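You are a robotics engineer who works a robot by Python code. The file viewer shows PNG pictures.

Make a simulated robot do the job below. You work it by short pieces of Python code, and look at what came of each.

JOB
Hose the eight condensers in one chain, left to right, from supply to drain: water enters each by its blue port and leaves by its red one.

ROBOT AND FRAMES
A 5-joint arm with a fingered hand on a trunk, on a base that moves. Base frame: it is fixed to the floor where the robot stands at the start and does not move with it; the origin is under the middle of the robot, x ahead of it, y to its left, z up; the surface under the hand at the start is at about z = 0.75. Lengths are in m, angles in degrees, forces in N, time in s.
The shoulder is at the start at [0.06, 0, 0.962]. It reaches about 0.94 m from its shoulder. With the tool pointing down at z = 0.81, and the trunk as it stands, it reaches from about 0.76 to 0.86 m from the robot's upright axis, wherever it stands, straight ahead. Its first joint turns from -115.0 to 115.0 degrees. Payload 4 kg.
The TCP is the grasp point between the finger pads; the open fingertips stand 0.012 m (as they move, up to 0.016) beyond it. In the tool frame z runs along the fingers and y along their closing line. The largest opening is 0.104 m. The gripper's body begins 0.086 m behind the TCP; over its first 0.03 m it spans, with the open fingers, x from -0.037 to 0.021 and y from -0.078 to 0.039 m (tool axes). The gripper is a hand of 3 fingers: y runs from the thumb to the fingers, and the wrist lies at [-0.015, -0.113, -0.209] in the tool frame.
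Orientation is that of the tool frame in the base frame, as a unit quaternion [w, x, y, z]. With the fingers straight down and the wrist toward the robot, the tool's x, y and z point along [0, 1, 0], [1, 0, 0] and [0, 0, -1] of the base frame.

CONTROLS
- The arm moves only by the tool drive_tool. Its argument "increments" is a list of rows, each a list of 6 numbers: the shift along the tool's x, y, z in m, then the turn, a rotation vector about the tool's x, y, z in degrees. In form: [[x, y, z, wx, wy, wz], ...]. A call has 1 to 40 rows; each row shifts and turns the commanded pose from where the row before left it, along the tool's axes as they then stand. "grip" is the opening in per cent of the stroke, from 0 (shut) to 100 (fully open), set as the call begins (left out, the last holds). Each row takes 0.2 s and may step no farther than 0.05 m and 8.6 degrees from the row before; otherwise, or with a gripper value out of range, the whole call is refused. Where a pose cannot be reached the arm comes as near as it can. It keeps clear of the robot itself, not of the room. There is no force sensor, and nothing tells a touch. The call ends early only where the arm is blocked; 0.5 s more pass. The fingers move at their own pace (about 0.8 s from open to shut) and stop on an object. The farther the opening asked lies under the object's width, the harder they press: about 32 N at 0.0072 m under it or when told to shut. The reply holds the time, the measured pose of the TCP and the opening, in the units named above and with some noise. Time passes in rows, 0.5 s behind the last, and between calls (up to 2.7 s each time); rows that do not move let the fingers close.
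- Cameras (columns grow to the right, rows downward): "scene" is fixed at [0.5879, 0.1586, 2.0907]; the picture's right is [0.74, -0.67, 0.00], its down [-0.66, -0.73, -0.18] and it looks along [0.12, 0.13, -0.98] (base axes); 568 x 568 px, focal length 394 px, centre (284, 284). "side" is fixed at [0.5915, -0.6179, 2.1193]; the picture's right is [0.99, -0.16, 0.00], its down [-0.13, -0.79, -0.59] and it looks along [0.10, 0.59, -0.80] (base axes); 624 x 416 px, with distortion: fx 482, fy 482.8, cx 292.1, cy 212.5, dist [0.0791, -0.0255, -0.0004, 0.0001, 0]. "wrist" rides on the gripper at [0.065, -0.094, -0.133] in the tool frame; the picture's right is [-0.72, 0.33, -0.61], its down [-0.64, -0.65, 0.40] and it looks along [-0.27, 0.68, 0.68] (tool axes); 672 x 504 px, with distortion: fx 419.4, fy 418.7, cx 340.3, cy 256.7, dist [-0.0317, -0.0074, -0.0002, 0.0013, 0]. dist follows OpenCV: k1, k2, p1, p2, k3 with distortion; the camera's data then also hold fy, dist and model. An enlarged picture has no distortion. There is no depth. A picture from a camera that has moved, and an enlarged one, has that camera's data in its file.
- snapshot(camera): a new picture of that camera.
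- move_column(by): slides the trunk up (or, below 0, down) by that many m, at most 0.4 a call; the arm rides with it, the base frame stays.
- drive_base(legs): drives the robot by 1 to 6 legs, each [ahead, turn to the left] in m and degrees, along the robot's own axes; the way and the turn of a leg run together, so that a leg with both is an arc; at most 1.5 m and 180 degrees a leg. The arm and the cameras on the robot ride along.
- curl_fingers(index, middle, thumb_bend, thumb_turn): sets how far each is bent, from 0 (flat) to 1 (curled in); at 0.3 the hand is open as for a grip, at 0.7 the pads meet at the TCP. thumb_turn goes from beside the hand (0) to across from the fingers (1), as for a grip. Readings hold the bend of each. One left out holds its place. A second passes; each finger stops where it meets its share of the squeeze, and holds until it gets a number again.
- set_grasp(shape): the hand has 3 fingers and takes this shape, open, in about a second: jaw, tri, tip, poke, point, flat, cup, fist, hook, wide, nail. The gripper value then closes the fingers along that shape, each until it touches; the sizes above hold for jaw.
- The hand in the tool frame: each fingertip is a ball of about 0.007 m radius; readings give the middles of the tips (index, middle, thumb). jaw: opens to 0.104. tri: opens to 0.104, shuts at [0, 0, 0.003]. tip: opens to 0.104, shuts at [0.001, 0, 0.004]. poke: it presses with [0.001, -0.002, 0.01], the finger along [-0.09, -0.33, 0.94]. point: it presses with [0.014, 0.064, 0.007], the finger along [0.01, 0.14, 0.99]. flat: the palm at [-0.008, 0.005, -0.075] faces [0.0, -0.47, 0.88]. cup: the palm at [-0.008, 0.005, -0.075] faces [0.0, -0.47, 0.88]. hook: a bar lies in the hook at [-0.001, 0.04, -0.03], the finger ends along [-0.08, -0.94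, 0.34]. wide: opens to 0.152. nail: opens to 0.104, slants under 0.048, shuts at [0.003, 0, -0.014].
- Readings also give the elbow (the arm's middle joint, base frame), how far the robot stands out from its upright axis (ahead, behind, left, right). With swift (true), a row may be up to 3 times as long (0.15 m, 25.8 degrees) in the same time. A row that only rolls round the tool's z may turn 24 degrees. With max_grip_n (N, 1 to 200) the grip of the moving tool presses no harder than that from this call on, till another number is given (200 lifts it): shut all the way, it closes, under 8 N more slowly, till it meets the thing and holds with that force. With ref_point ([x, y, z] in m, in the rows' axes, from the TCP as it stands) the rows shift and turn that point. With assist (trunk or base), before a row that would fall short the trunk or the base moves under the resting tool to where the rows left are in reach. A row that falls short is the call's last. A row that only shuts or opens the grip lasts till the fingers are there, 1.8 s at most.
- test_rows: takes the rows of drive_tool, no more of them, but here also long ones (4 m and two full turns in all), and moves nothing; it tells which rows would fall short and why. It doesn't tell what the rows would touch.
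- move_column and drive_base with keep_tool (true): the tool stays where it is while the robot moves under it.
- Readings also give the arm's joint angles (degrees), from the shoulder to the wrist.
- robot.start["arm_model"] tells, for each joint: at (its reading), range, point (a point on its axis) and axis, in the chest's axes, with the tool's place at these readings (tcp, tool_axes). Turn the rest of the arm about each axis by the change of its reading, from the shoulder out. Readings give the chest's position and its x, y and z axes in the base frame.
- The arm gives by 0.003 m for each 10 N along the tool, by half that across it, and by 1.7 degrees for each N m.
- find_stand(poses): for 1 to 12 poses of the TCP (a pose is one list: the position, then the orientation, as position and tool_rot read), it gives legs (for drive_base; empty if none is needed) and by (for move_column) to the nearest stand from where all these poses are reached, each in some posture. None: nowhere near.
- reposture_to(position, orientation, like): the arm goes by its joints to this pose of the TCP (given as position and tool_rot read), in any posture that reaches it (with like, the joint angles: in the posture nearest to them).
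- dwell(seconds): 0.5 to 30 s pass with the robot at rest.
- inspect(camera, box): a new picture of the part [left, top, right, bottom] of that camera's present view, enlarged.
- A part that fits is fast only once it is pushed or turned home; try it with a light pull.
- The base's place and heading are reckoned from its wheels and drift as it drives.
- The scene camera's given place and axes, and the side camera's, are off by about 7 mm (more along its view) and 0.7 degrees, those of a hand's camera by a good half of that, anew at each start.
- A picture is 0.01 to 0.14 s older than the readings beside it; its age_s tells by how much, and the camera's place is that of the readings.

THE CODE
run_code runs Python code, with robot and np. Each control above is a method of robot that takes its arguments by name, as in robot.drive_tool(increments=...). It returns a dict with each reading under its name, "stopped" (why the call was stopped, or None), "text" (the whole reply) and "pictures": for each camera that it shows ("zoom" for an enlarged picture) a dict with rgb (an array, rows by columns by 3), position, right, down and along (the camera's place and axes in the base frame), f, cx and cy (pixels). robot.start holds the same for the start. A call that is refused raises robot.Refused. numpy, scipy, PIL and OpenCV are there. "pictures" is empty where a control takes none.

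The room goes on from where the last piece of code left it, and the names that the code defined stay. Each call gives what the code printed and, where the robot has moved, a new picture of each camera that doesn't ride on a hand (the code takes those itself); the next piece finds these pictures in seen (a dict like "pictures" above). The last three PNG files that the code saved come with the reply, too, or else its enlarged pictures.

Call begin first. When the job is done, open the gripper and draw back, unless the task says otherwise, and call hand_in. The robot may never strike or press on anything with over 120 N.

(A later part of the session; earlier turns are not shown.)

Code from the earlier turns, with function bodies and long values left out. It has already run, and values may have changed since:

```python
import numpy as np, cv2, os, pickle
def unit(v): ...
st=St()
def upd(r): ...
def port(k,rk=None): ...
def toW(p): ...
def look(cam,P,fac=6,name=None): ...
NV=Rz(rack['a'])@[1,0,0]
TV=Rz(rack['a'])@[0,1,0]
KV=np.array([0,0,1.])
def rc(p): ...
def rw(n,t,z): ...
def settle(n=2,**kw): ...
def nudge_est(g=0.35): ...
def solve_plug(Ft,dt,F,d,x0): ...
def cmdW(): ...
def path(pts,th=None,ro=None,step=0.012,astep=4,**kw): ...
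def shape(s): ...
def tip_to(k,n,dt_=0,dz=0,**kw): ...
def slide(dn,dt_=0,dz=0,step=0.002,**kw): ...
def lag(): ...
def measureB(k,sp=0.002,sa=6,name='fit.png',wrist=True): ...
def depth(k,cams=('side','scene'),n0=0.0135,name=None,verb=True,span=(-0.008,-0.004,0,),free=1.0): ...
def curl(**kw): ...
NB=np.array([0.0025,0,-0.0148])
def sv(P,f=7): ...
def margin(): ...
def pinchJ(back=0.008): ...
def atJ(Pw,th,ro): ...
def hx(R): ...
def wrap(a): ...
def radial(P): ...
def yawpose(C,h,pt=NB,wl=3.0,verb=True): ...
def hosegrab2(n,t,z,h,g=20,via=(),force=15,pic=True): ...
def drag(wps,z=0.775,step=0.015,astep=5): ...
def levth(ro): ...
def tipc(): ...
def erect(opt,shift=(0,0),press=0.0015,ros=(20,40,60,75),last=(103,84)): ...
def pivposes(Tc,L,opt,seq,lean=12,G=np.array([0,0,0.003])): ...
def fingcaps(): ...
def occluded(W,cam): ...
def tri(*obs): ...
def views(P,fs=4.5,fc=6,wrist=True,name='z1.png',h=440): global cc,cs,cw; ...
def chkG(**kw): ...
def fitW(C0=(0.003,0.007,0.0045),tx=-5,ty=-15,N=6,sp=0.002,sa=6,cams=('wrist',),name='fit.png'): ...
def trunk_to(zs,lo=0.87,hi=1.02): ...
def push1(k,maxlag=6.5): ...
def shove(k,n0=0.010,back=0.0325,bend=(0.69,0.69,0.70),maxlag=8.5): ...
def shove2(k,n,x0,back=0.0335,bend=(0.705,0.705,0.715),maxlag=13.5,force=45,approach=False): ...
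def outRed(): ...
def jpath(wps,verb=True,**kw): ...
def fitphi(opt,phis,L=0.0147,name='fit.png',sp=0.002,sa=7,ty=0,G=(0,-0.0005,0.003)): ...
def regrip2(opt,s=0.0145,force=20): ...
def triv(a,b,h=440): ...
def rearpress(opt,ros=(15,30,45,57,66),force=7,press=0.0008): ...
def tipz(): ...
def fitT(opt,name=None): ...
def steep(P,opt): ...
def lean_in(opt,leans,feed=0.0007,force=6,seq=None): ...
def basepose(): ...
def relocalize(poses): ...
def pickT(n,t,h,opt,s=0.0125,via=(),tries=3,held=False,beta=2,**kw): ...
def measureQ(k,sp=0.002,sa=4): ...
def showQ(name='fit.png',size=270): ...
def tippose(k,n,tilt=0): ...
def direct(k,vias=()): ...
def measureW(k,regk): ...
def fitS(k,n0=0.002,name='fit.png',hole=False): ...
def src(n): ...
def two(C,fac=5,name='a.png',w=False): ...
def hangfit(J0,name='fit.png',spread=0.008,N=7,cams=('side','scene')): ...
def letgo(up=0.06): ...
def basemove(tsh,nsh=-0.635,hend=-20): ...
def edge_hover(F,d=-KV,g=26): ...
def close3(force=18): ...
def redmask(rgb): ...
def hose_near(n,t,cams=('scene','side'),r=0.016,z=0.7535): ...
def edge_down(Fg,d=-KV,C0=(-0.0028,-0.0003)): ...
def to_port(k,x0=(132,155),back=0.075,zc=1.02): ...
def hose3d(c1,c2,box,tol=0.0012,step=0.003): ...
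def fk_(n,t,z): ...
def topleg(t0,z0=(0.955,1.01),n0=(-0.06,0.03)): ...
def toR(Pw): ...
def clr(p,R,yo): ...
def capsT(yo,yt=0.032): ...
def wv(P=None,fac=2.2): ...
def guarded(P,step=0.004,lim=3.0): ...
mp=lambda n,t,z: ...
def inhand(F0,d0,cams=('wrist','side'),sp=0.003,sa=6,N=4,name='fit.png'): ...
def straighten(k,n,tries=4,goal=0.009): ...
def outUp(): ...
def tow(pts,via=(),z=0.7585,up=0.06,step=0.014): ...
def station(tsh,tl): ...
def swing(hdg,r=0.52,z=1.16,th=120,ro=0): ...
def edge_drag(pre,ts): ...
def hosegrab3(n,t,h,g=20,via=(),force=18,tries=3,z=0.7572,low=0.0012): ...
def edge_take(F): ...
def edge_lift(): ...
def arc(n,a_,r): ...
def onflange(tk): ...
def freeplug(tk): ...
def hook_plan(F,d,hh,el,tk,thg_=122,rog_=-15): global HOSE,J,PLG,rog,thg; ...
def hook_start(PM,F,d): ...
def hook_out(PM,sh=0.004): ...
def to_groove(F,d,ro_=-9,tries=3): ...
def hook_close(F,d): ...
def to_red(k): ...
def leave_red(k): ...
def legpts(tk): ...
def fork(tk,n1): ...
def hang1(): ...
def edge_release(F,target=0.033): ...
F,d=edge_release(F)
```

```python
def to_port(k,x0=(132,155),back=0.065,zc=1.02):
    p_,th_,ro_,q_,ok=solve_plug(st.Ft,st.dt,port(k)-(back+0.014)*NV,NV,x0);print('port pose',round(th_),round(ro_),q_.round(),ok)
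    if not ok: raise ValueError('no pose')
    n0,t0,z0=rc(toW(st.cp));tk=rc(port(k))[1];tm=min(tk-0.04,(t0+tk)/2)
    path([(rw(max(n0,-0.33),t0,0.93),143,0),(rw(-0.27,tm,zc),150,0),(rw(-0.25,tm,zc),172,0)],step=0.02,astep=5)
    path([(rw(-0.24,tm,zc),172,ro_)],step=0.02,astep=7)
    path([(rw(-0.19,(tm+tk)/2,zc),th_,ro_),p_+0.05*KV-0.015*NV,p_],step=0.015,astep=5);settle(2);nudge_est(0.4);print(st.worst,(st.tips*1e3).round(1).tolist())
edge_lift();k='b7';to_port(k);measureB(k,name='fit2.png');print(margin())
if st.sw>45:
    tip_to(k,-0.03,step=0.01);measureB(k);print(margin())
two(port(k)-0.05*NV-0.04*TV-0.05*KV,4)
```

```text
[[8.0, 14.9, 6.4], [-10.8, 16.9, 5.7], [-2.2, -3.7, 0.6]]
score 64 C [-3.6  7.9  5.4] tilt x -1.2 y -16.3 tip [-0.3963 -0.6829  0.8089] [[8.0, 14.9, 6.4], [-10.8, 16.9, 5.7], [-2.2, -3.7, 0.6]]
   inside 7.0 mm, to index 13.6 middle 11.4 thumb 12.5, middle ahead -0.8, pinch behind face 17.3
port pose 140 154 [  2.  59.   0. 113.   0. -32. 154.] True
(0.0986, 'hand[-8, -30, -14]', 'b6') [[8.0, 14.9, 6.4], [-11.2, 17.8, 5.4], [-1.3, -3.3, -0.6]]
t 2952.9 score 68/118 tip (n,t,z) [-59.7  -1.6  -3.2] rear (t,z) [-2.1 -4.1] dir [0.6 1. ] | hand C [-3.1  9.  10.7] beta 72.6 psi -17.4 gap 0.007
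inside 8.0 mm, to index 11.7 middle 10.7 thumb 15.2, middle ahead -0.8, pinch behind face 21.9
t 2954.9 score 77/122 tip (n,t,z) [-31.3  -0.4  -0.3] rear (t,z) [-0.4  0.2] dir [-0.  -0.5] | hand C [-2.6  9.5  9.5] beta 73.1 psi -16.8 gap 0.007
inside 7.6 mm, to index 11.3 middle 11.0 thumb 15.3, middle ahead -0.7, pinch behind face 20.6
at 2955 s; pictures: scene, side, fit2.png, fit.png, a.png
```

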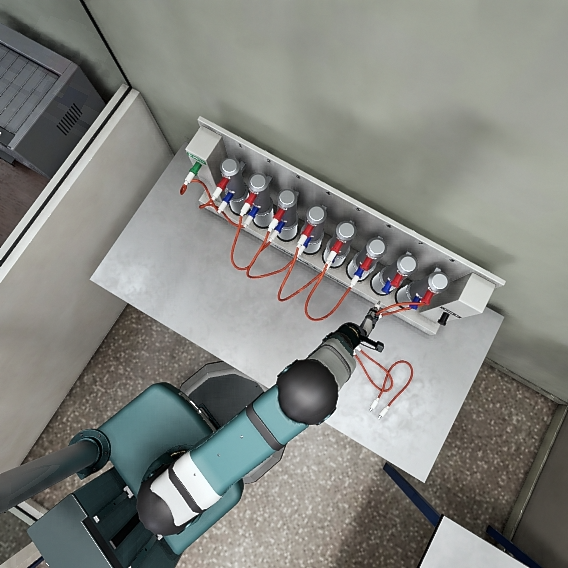

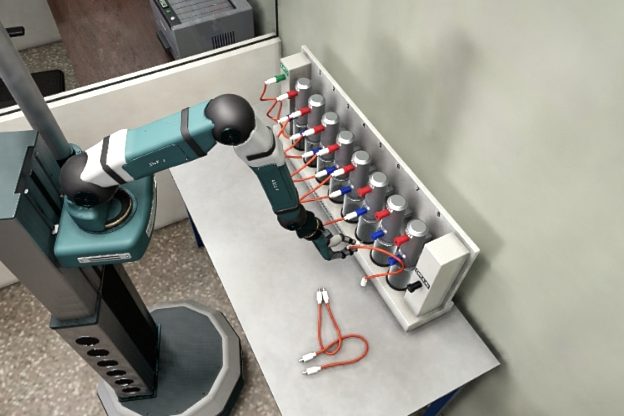

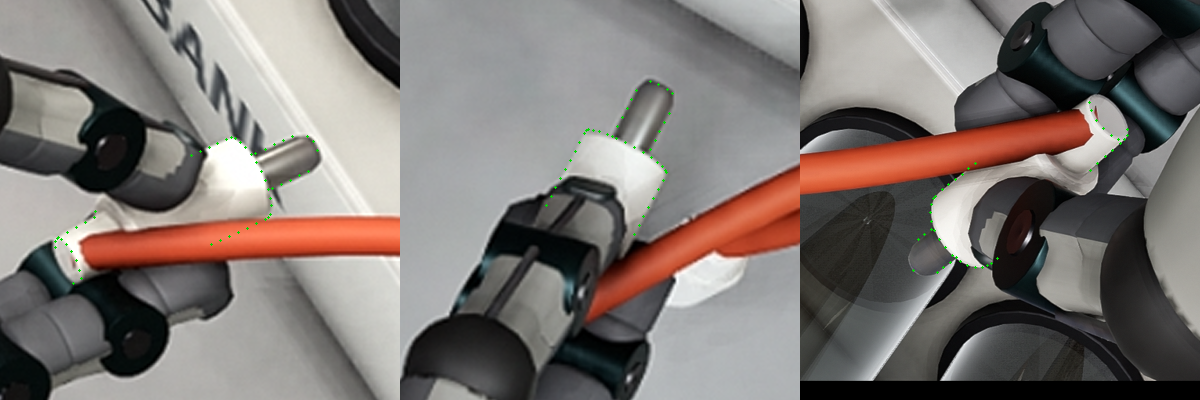

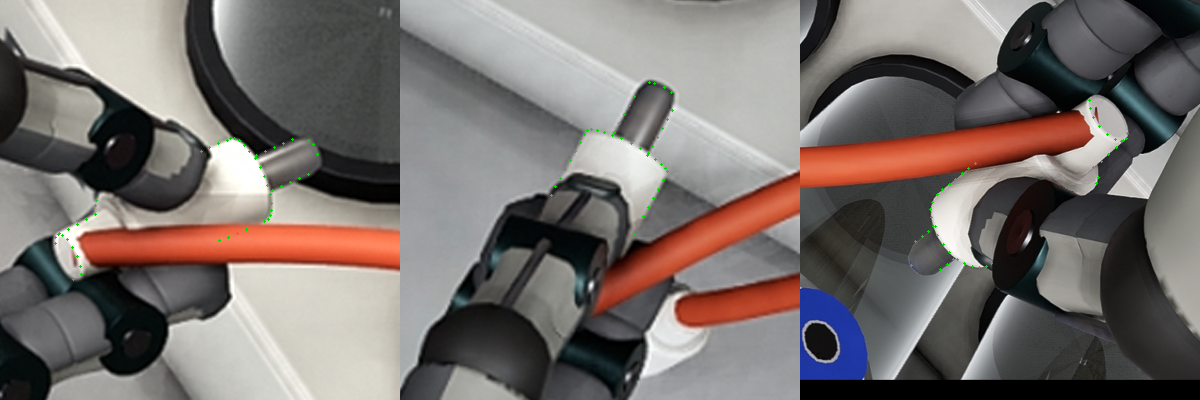

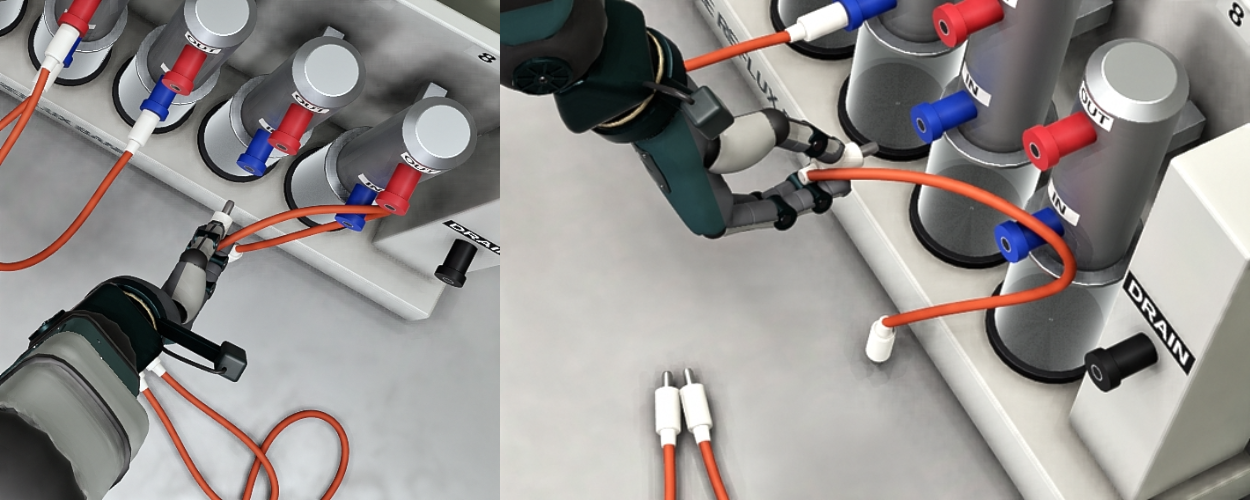

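```python
n=push1(k);print(n)
if 0.002<n<0.0085: n=straighten(k,n,tries=3)
print(n,(st.tips*1e3).round(1).tolist());two(port(k)-0.03*NV-0.04*TV-0.03*KV,4.5)
```

```text
t 2957.2 score 59/105 tip (n,t,z) [-3.3 -1.8 -1.1] rear (t,z) [-1.7 -1. ] dir [-0.1 -0.2] | hand C [-1.2 10.7 10.6] beta 73.3 psi -16.6 gap 0.0069
t 2958.0 score 57/104 tip (n,t,z) [-3.3 -0.2  0.7] rear (t,z) [-0.2  1.4] dir [-0.  -0.8] | hand C [-0.7  9.8 10.1] beta 74.1 psi -15.8 gap 0.0069
t 2959.8 score 67/118 tip (n,t,z) [ 3.5 -0.   0.3] rear (t,z) [1.2 0.4] dir [-1.4 -0.1] | hand C [-1.4 10.3  8.1] beta 73.9 psi -16.1 gap 0.0069
   lag [ 0.5 -2.2 -2.3] [-0.7 -0.   0.2]
   8.0 [-1.  -1.9 -2.4]   8.6 [-3.  -1.6 -1.6]
  depth b7 score 56 tip (n,t,z) [ 8.6 -0.2  0. ] rear (t,z) [ 1.1 -0.5] dir [-1.5  0.6] lag [-3.  -1.6 -1.6] [-0.9 -0.2  0.1]
0.008621023064123757
0.008621023064123757 [[8.3, 16.0, 6.2], [-10.5, 18.3, 5.3], [-1.3, -1.9, -0.6]]
at 2962 s; pictures: scene, side, fit.png, a.png
```

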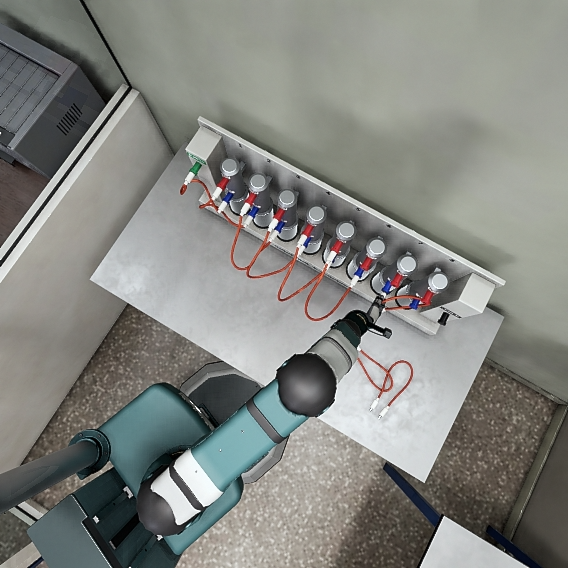

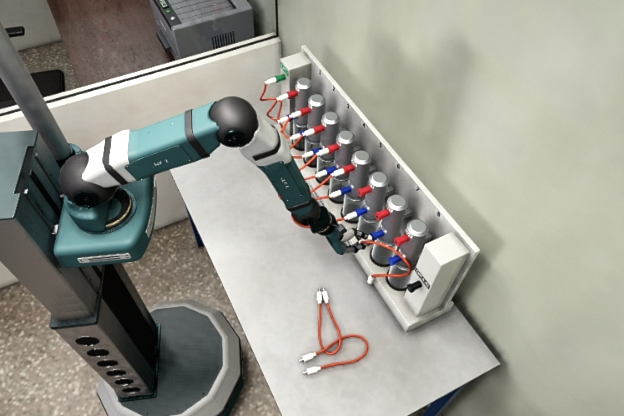

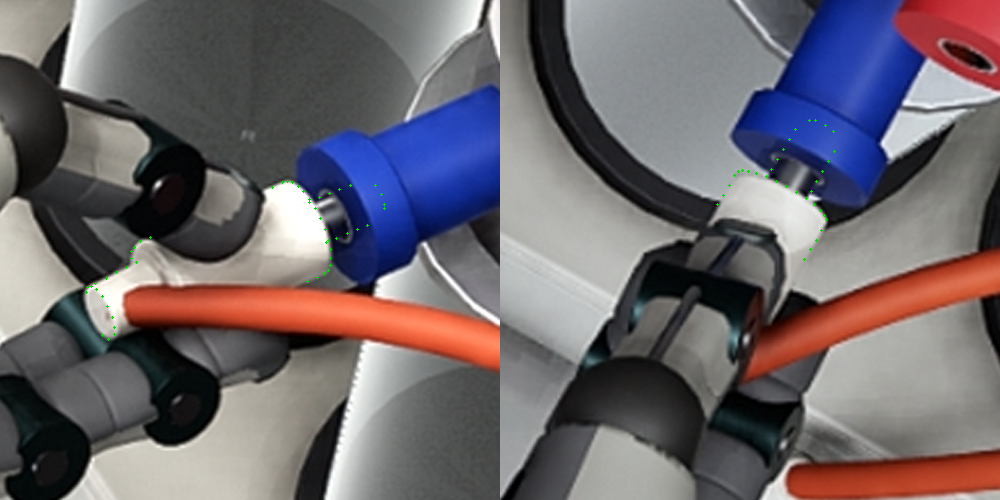

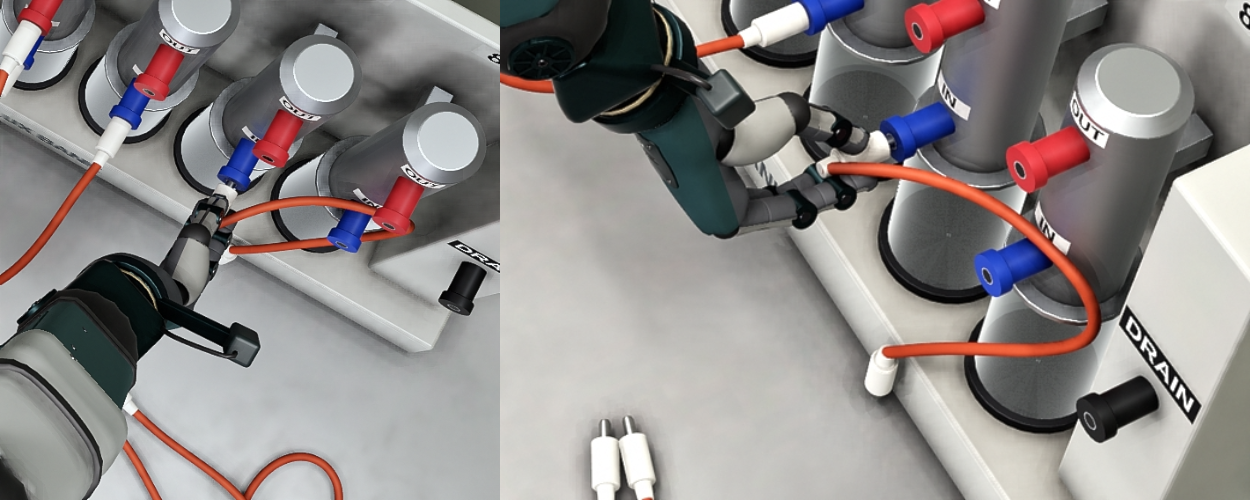

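```python
curl(index=.59,middle=.59,thumb_bend=.59);n=depth(k,n0=n,span=(0,))
n=shove2(k,n,(st.cth,st.cro));print(n);tk=rc(port(k))[1]
views(rw(-0.02,tk-0.05,0.90))
```

```text
curl {'index': 0.59, 'middle': 0.59, 'thumb_bend': 0.59} [0.58, 0.59, 0.58, 1.0] [[7.7, 22.8, 5.4], [-10.8, 20.8, 5.0], [-5.7, -23.1, 2.7]] gap 0.0312 None
  depth b7 score 97 tip (n,t,z) [ 8.6 -0.  -0.3] rear (t,z) [0.9 1.3] dir [-1.1 -1.8] lag [ 0.6 -2.3 -2.3] [-0.8 -0.2 -0. ]
   curl {'index': 0.705, 'middle': 0.705, 'thumb_bend': 0.715} [0.63, 0.68, 0.7, 1.0] [[6.7, 12.5, 6.5], [-11.1, 8.7, 5.3], [-0.8, -4.9, 3.3]] gap 0.0055 None
   lag [ 0.5 -1.3 -0.3] [-0.2  0.2 -0.8]
   8.3 [-2.2 -0.9  0.4]   9.6 [-3.9  1.6 -1.5]   10.3 [-5.6  0.7  0. ]   10.2 [-5.6 -0.1 -0.4]   13.4 [-4.7  0.  -1.3]   14.1 [-6.4  0.3 -0.4][[5.7, 10.1, 4.8], [-10.7, 6.7, 4.3], [-0.8, -9.4, 1.9]]
   curl {'index': 0.56, 'middle': 0.56, 'thumb_bend': 0.56} [0.56, 0.56, 0.56, 1.0] [[5.6, 23.9, 4.4], [-11.5, 24.9, 4.1], [-4.0, -27.5, 1.8]] gap 0.0382 None
  depth b7 score 110 tip (n,t,z) [14.4 -0.2  0.4] rear (t,z) [-0.3 -2. ] dir [0.1 2.7] lag [ 1.8 -0.7 -0.7] [-0.6 -0.6 -0.2]
0.014443958047712029
at 2973 s; pictures: scene, side, fit2.png, fit.png, z1.png
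```

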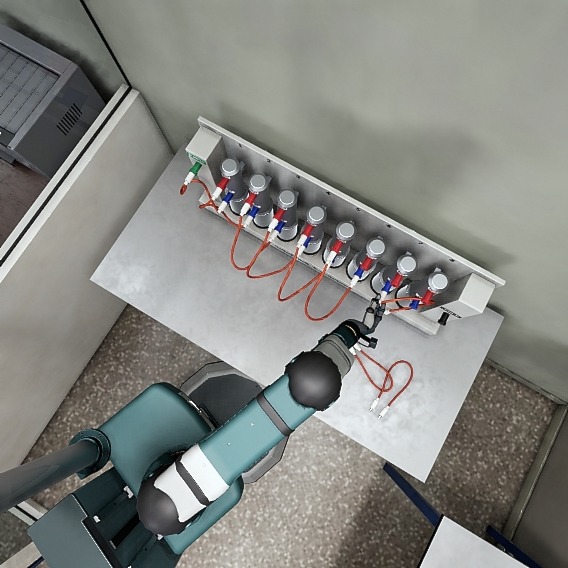

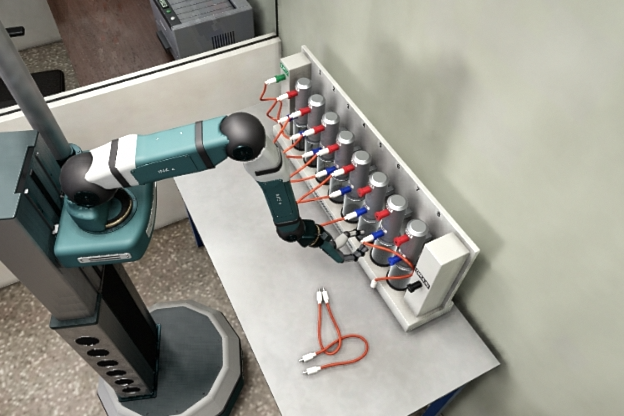

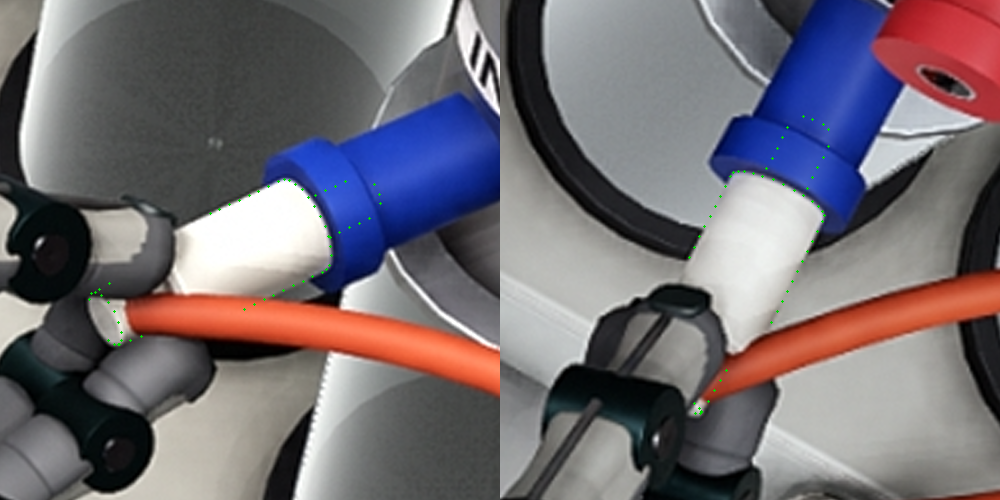

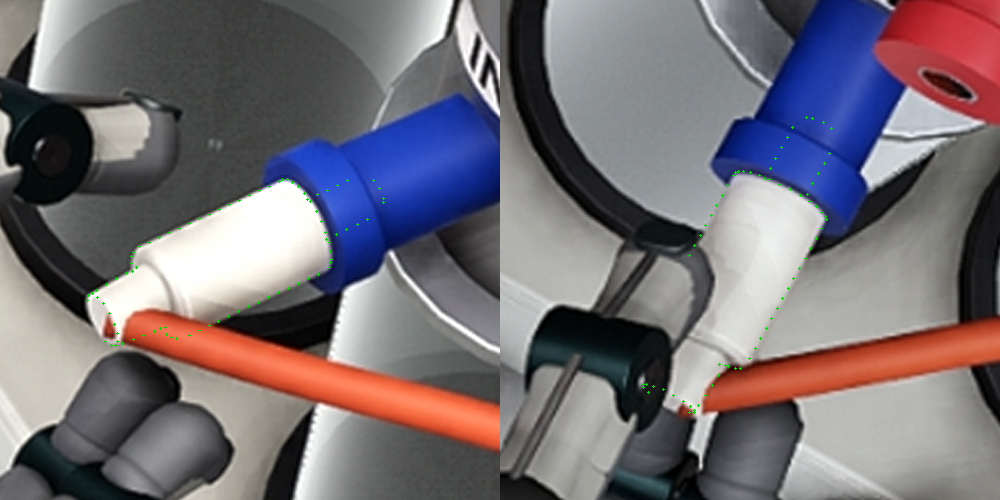

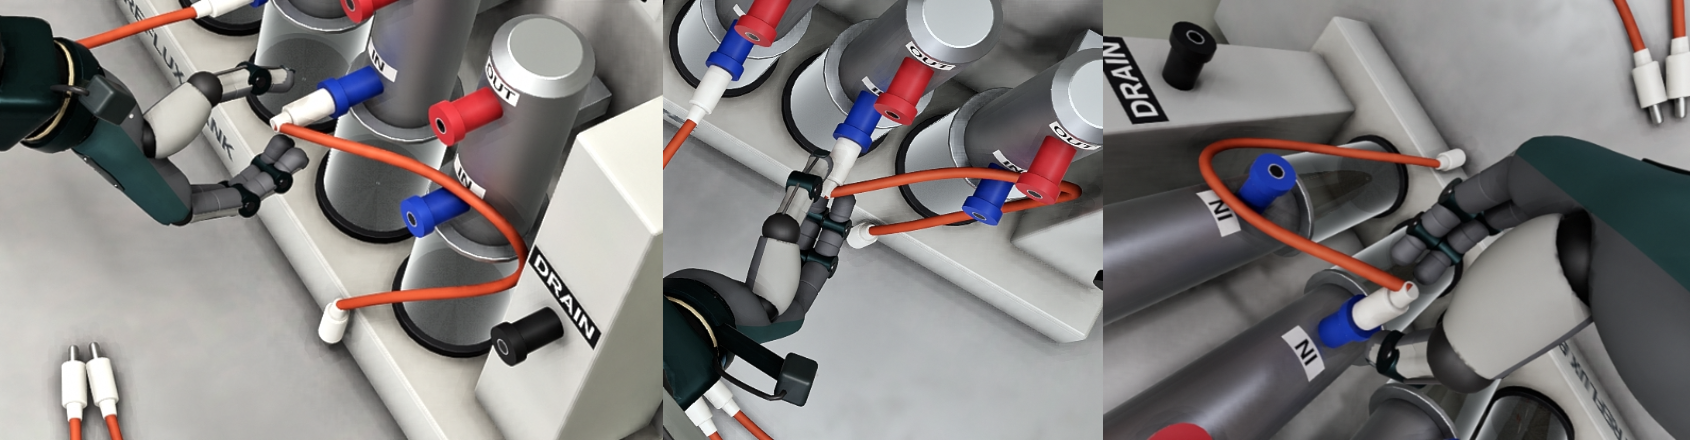

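```python
Gf=np.array([0.012,0.036,-0.012]);th,ro=120,163
m0=st.margin;st.margin=-0.02
try:
    p0=toW(st.cp);path([p0-0.004*NV-0.004*KV],step=0.006,grip=70,max_grip_n=15)
    path([(fk_(-0.03,tk-0.03,0.918),th,ro),fk_(-0.008,tk-0.058,0.93)],step=0.008,astep=3)
    views(rw(-0.02,tk-0.05,0.93),fs=6,fc=7)
    for dt_ in (0.04,0.058,0.092): topleg(tk-dt_,z0=(0.94,0.985),n0=(-0.03,0.04))
finally: st.margin=m0
p,R=cmdW();print([rc(p+R@x) for x in st.tips])
```

```text
top leg 0 None None
top leg 288 [ 0.0099 -0.7018  0.9598] [0.0026 0.0008 0.0048]
top leg 263 [ 0.0269 -0.7358  0.9664] [0.0025 0.0008 0.0058]
[array([ 0.0089, -0.701 ,  0.924 ]), array([ 0.0123, -0.6852,  0.9185]), array([ 0.0053, -0.6713,  1.0052])]
at 2976 s; pictures: scene, side, z1.png
```

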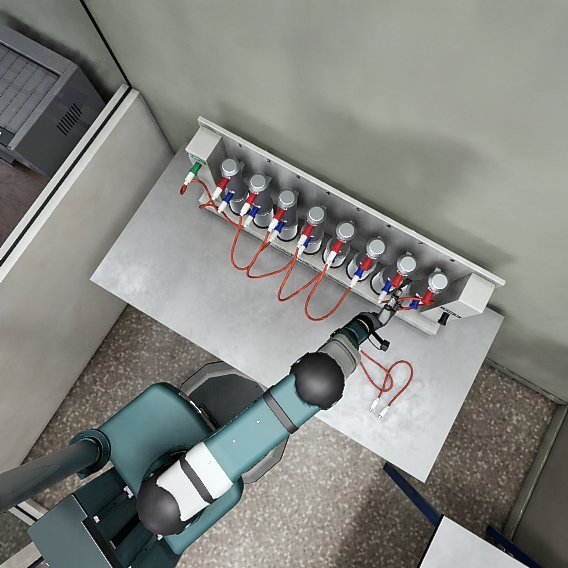

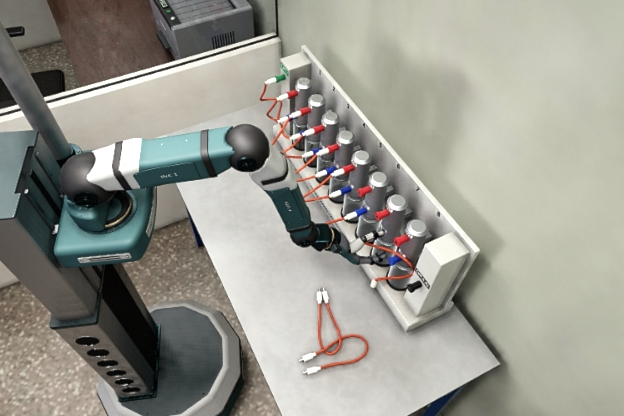

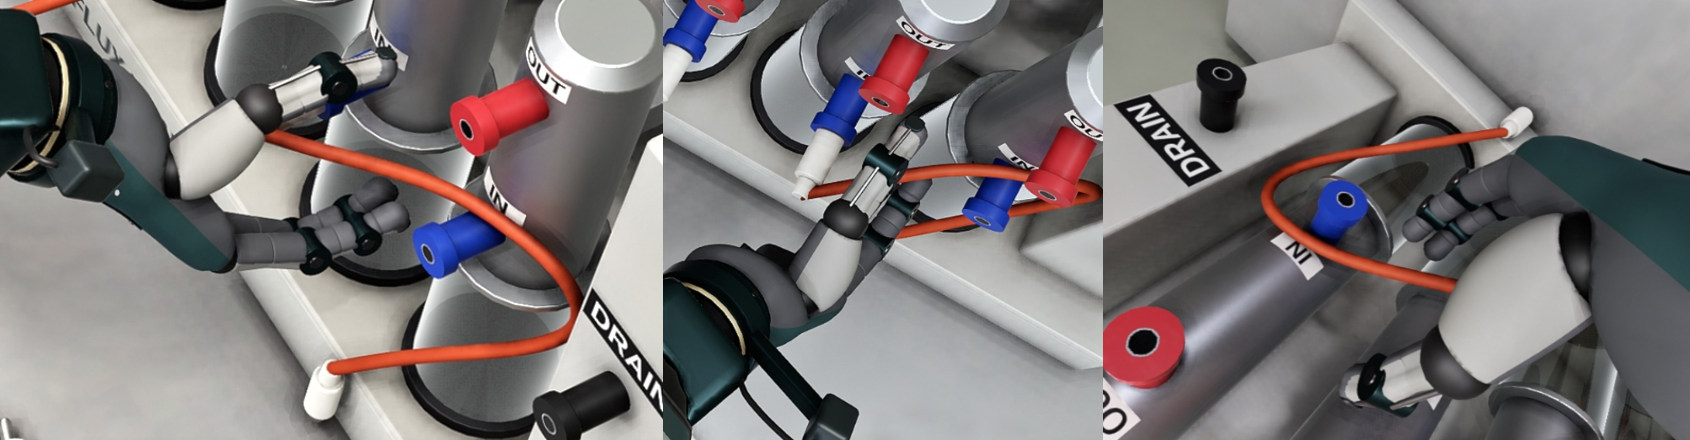

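```python
m0=st.margin;st.margin=-0.02
try:
    path([fk_(0.005,tk-0.061,0.935)],step=0.006,grip=56)
    ok=guarded(fk_(0.005,tk-0.061,0.966),0.008,3.0);print(ok,lag()[0]);upd(robot.dwell(seconds=0.7))
    q=topleg(tk-0.092,n0=(-0.03,0.04))
    if ok and q is not None and q[2]>0.971:
        slide(-0.012,0,0,step=0.004);upd(robot.dwell(seconds=0.7));q=topleg(tk-0.092,n0=(-0.03,0.04))
    views(rw(-0.02,tk-0.06,0.90),fs=5,fc=6,wrist=False)
finally: st.margin=m0
```

```text
True [ 0.4 -0.5 -0.7]
top leg 294 [ 0.0216 -0.7358  0.9824] [0.0085 0.0008 0.0113]
top leg 366 [ 0.0063 -0.7359  0.9853] [0.007  0.0008 0.0118]
at 2983 s; pictures: scene, side, z1.png
```

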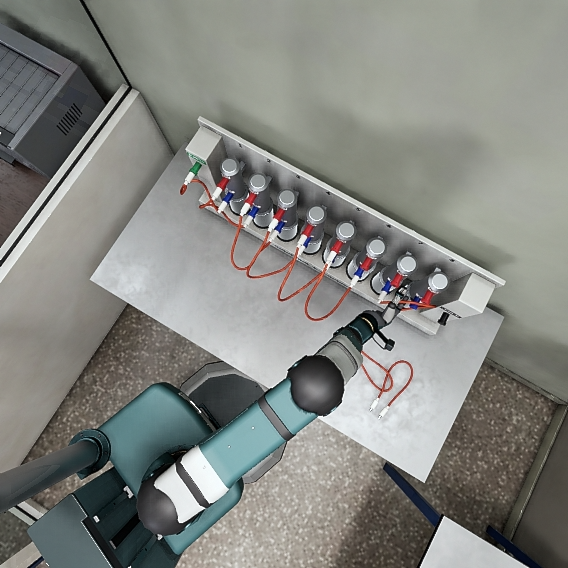

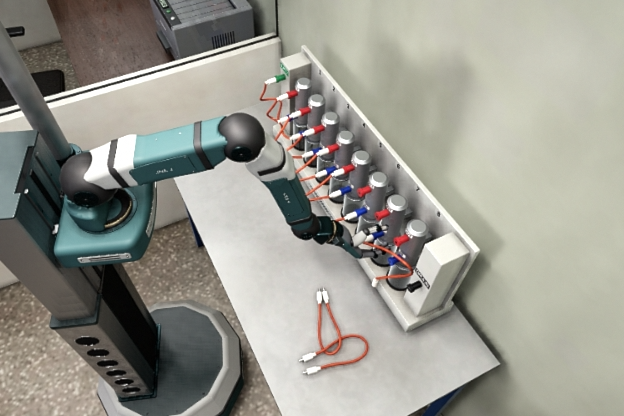

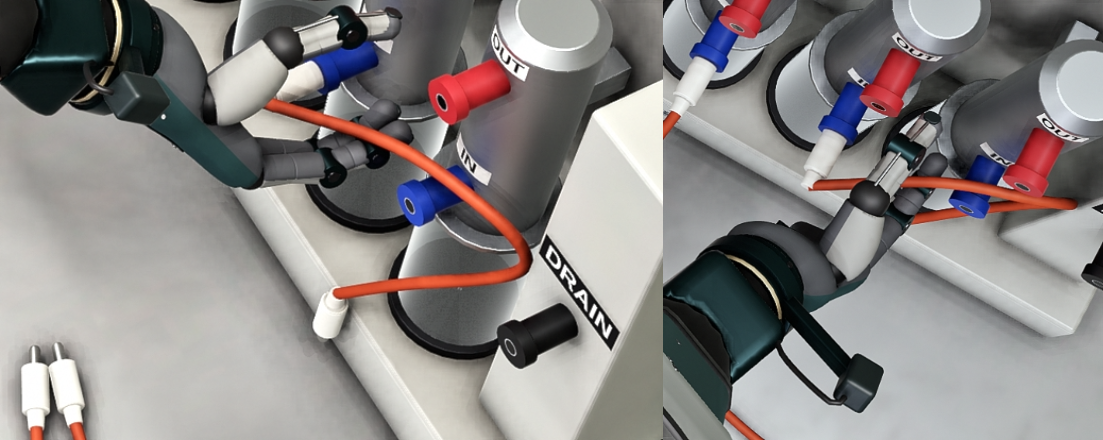

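```python
from scipy import ndimage
def topleg(t0,z0=(0.955,1.01),n0=(-0.06,0.04),zexp=0.974):
    P=rw(-0.01,t0,0.975);c1=look('side',P,7);c2=look('scene',P,7)
    Q=hose3d(c1,c2,(n0,(t0-0.001,t0+0.0011),z0),step=0.001)
    if not len(Q): print('no hose');return None
    I=np.round((Q-Q.min(0))/0.001).astype(int);A=np.zeros(I.max(0)+1,bool);A[tuple(I.T)]=1;L,m=ndimage.label(A,np.ones((3,3,3)));l=L[tuple(I.T)]
    C=[(Q[l==i].mean(0),(l==i).sum(),Q[l==i].std(0)) for i in range(1,m+1)]
    for c in C: print('  cluster',c[1],c[0].round(4),c[2].round(4))
    C=[c for c in C if c[1]>60] or C
    return min(C,key=lambda c:abs(c[0][2]-zexp))[0]
q=topleg(tk-0.092);print(q)
```

```text
cluster 70 [-0.007  -0.7364  1.0064] [0.0017 0.0005 0.0026]
  cluster 296 [ 0.0094 -0.7358  0.9803] [0.0028 0.0008 0.0063]
[ 0.0094 -0.7358  0.9803]
at 2983 s; pictures: 4771_zoom.png, 4772_zoom.png
```

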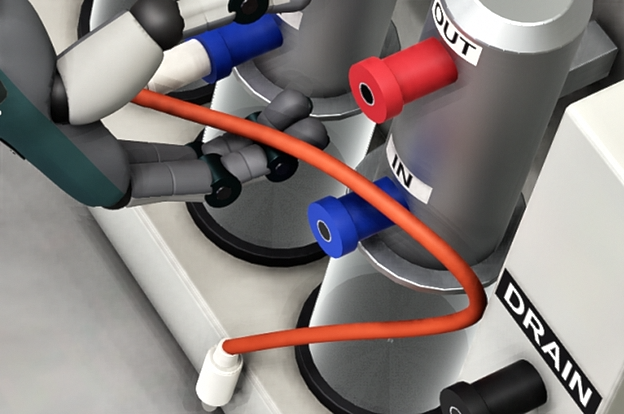

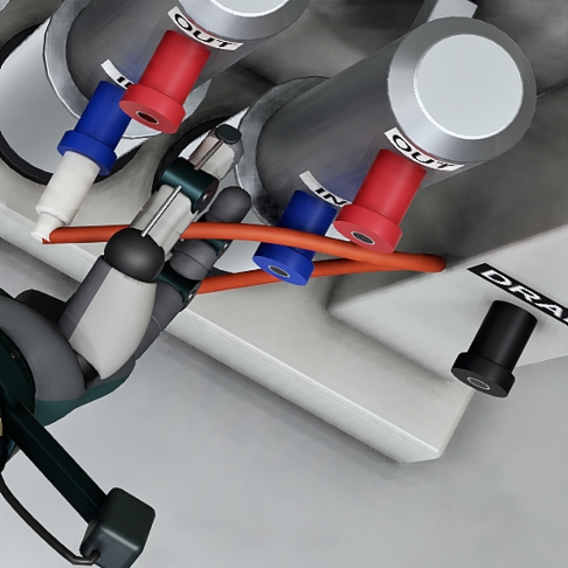

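```python
onflange(tk)
F,d=freeplug(tk);views(rw(-0.03,tk-0.07,0.87),fs=5,fc=6,wrist=False)
```

```text
cluster 47 [-0.0074 -0.7366  1.0057] [0.0019 0.0004 0.0027]
  cluster 291 [ 0.0089 -0.7358  0.9782] [0.0028 0.0008 0.0063]
  cluster 9 [-0.0086 -0.7367  1.0044] [0.0008 0.0003 0.0013]
  cluster 296 [ 0.0064 -0.7358  0.9769] [0.0028 0.0008 0.0064]
  cluster 4 [-0.008  -0.7368  1.0038] [0.0007 0.     0.0008]
  cluster 294 [ 0.0048 -0.7358  0.9788] [0.0028 0.0008 0.0065]
  cluster 272 [ 0.0053 -0.7358  0.966 ] [0.0026 0.0008 0.0058]
  cluster 269 [ 0.0053 -0.7358  0.966 ] [0.0026 0.0008 0.0058]
  cluster 269 [ 0.0053 -0.7358  0.966 ] [0.0026 0.0008 0.0058]
score 157 F [-0.0085 -0.7023  0.767 ] J [-0.0074 -0.7022  0.8045] (np.float64(-175.7), np.float64(-88.4))
0.012 heading -65 el 49
0.022 heading -66 el 52
0.035 heading -29 el 14
at 2996 s; pictures: scene, side, fit.png, z1.png
```

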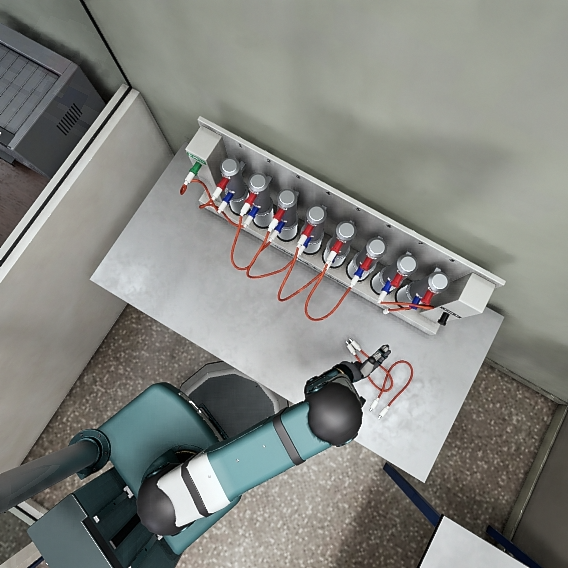

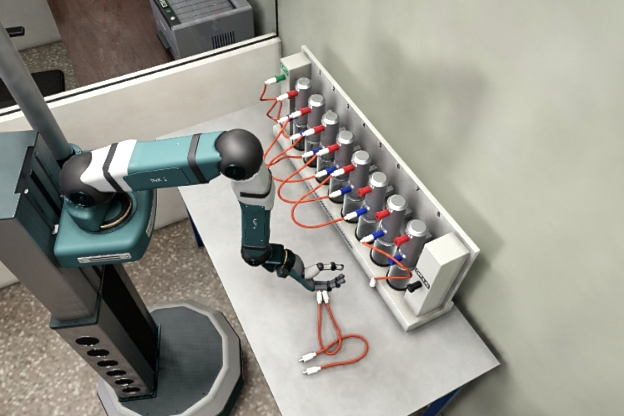

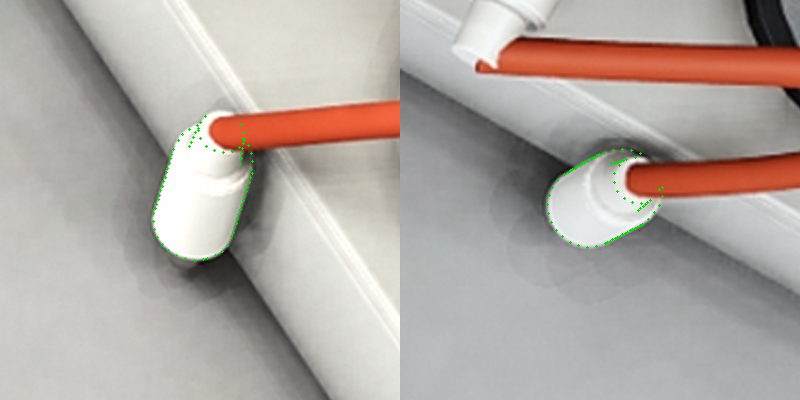

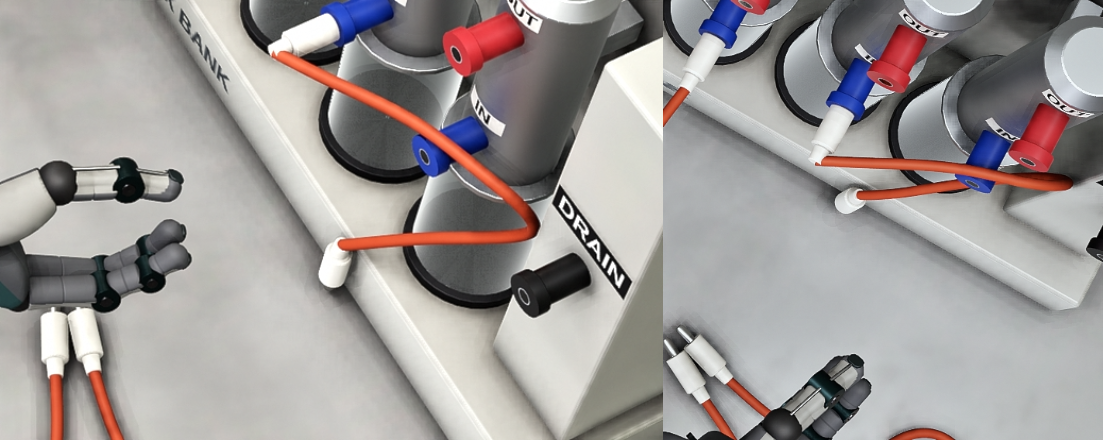

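```python
PM_=hook_plan(F,d,-66,51,tk)
hook_start(PM_,F,d)
```

```text
[-0.0507 -0.6772  0.8295] [25.5 30.  45.2] (0.0242, 'hand[-2, 36, -90]', 'b7') [ 83.  88. -48.] True
[ 0.0064 -0.6906  0.8215] [ 8.1 12.2 14.8] (0.0117, 'hand[-2, -2, -122]', 'b7') [ 88.  73. -38.] True
[ 0.0094 -0.7021  0.8175] [ 9.7  5.3 11.2] (0.0134, 'hand[12, 38, -68]', 'condenser') [ 89.  70. -37.] True
[-0.021  -0.7156  0.8175] [16.4  2.2  3.1] (0.0318, 'hand[2, 6, -116]', 'b7') [ 87.  76. -41.] True
[-0.0235 -0.7146  0.8035] [11.7  0.  -0.7] (0.0428, 'hand[0, 14, -112]', 'b7') [ 89.  74. -41.] True
   curl {'index': 0.66, 'middle': 0.66, 'thumb_bend': 0.52} [0.66, 0.65, 0.58, 1.0] [[6.4, 11.7, 3.5], [-10.9, 13.0, 4.2], [-1.5, -30.7, 2.7]] gap 0.0289 None
79.39308472711714 [-1.5974  1.4127  0.02  ] (np.float64(154.3), np.float64(-85.5))
at 3006 s; pictures: scene, side, fit2.png
```

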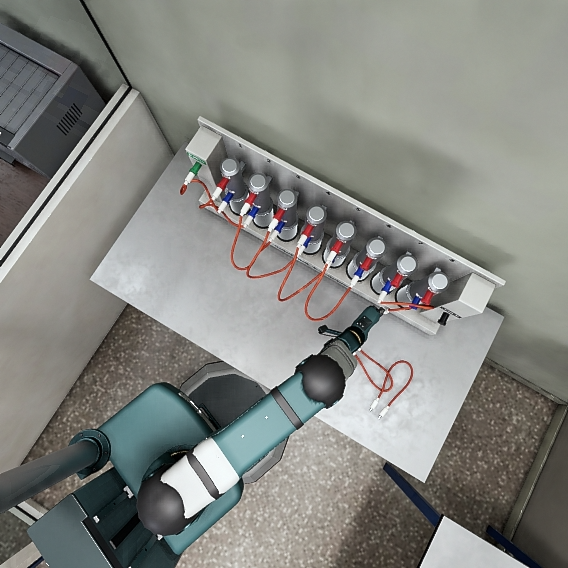

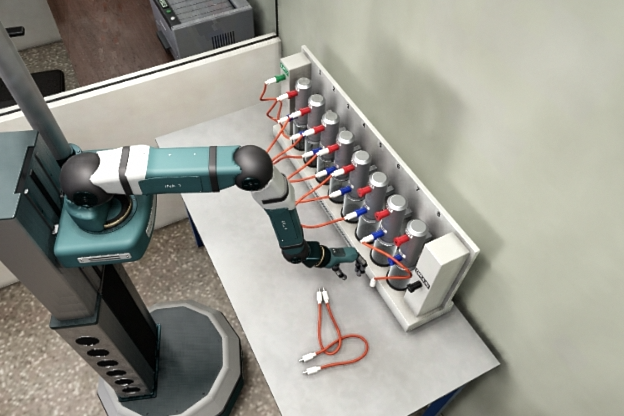

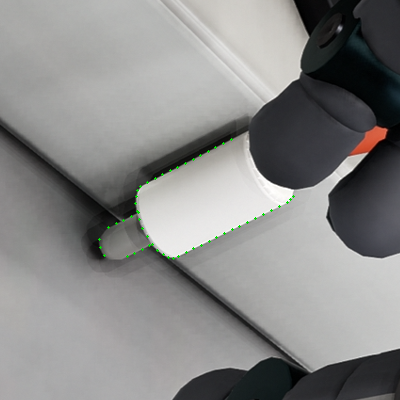

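```python
if hook_out(PM_):
    p,R=cmdW();J1=p+R@np.array([-0.005,0.002,-0.001]);d0=unit(-KV+0.1*NV);F,d=inhand(J1+0.0375*d0,d0,sp=0.004,sa=10,N=8)
```

```text
True [-1.4 -0.9  0.4]
score 126 F [-0.0326 -0.7232  0.7668] [137.1 -87.1] C [-17.5  -0.3  23.3] J [-22.7   7.8   4.1] tilt [ 14.  -22.1]
at 3019 s; pictures: scene, side, a.png, fit.png
```

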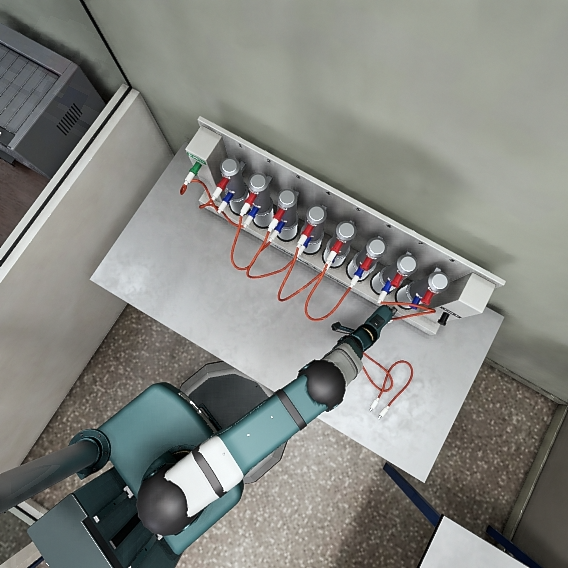

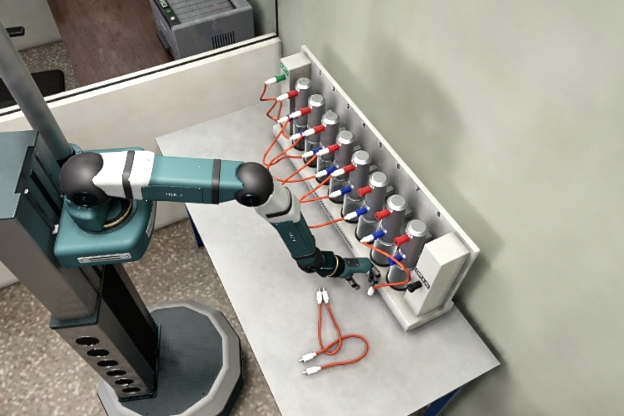

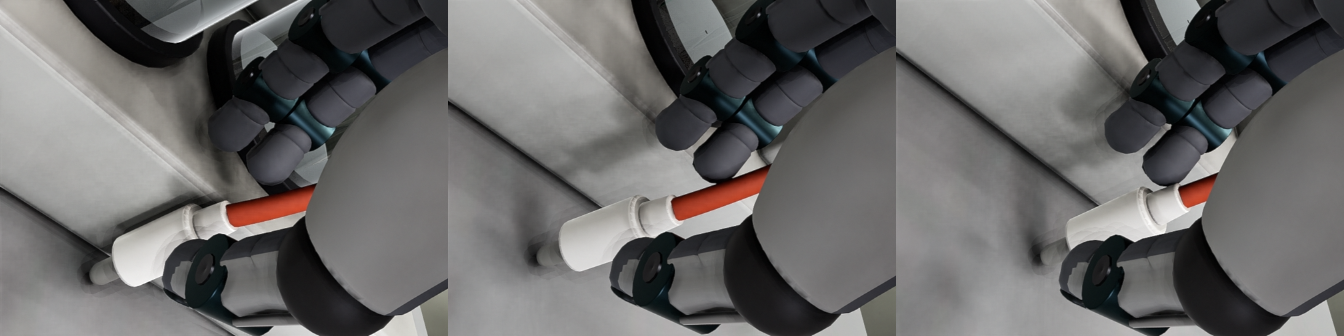

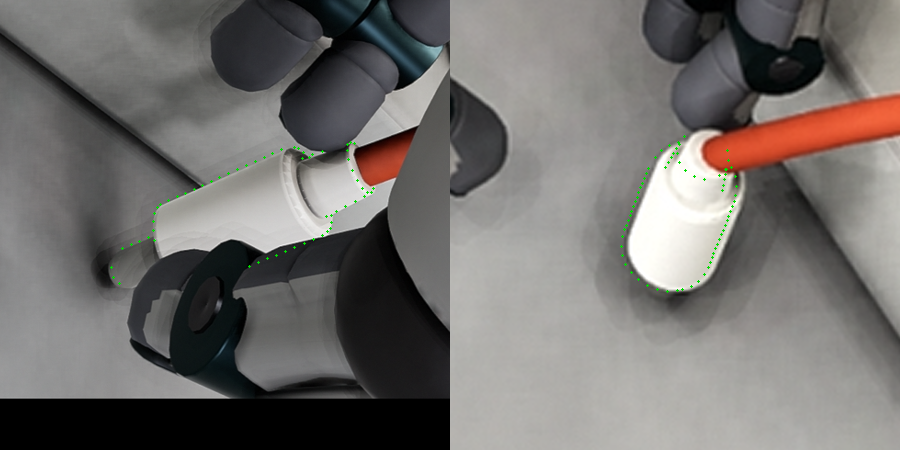

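```python
upd(robot.dwell(seconds=1.5));F,d=inhand(F,d,sp=0.003,sa=6,N=4);p,R=cmdW();print([rc(p+R@x) for x in st.tips],'J',rc(F-0.0375*d));print([ (R[:,i]@NV,R[:,i]@TV,R[2,i]) for i in range(3)])
views(F-0.03*d,fs=7,fc=7,wrist=False)
```

```text
score 34 F [-0.0293 -0.7319  0.7719] [-154.1  -80.4] C [-23.7   7.4  22.3] J [-26.   17.2   3.3] tilt [  6.1 -27.1]
[array([-0.0198, -0.6978,  0.7997]), array([-0.0231, -0.7145,  0.8033]), array([-0.0613, -0.6969,  0.788 ])] J [-0.0236 -0.7291  0.8089]
[(np.float64(0.2728355179276297), np.float64(0.9366177932536641), np.float64(-0.21970049794295807)), (np.float64(0.9226745401313815), np.float64(-0.19009783873396635), np.float64(0.335405162456099)), (np.float64(0.2723858081728683), np.float64(-0.29423029369157494), np.float64(-0.9160977503527744))]
at 3021 s; pictures: scene, side, fit.png, z1.png
```

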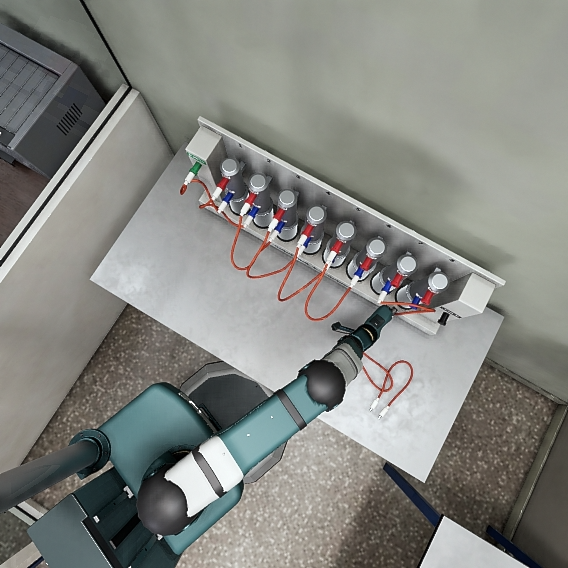

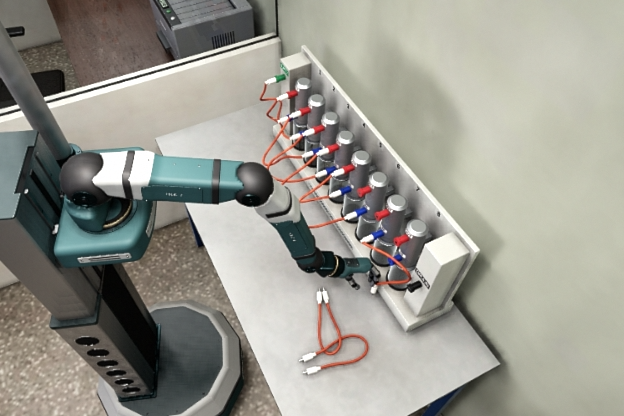

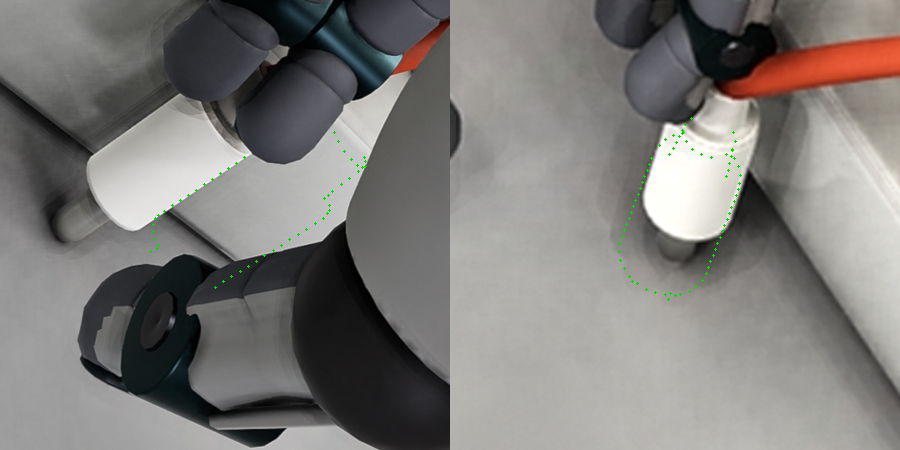

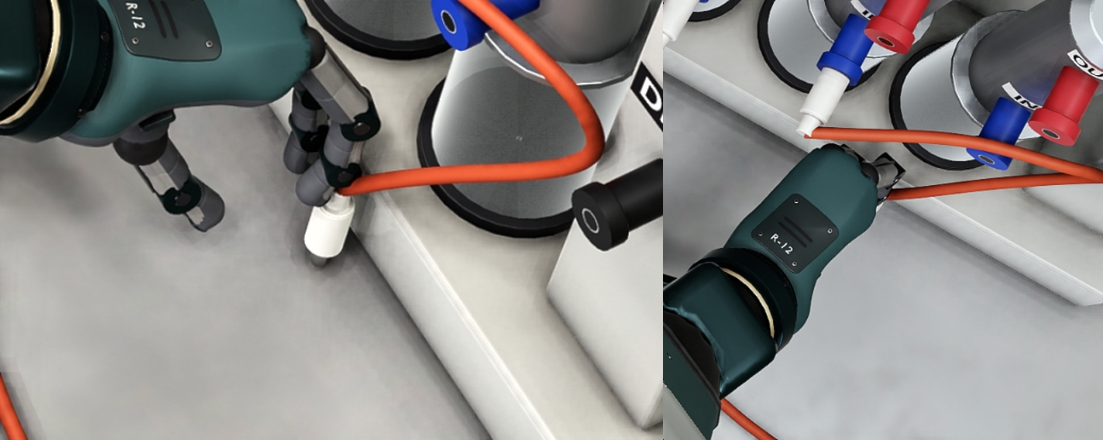

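```python
slide(-0.015,0.012,0.006,step=0.005);slide(-0.06,0.02,0.02,step=0.015);upd(robot.dwell(seconds=2))
F,d=freeplug(tk);topleg(tk-0.092);views(rw(-0.03,tk-0.07,0.87),fs=5,fc=6,wrist=False)
```

```text
score 156 F [-0.0078 -0.7105  0.7656] J [-0.0075 -0.71    0.8031] (np.float64(-116.2), np.float64(-89.1))
0.012 heading -69 el 52
0.022 heading -71 el 55
0.035 heading -50 el 42
  cluster 188 [-0.0169 -0.7357  0.9994] [0.0018 0.0008 0.0047]
  cluster 290 [ 0.0045 -0.7358  0.9666] [0.0027 0.0008 0.0062]
at 3026 s; pictures: scene, side, fit.png, z1.png
```

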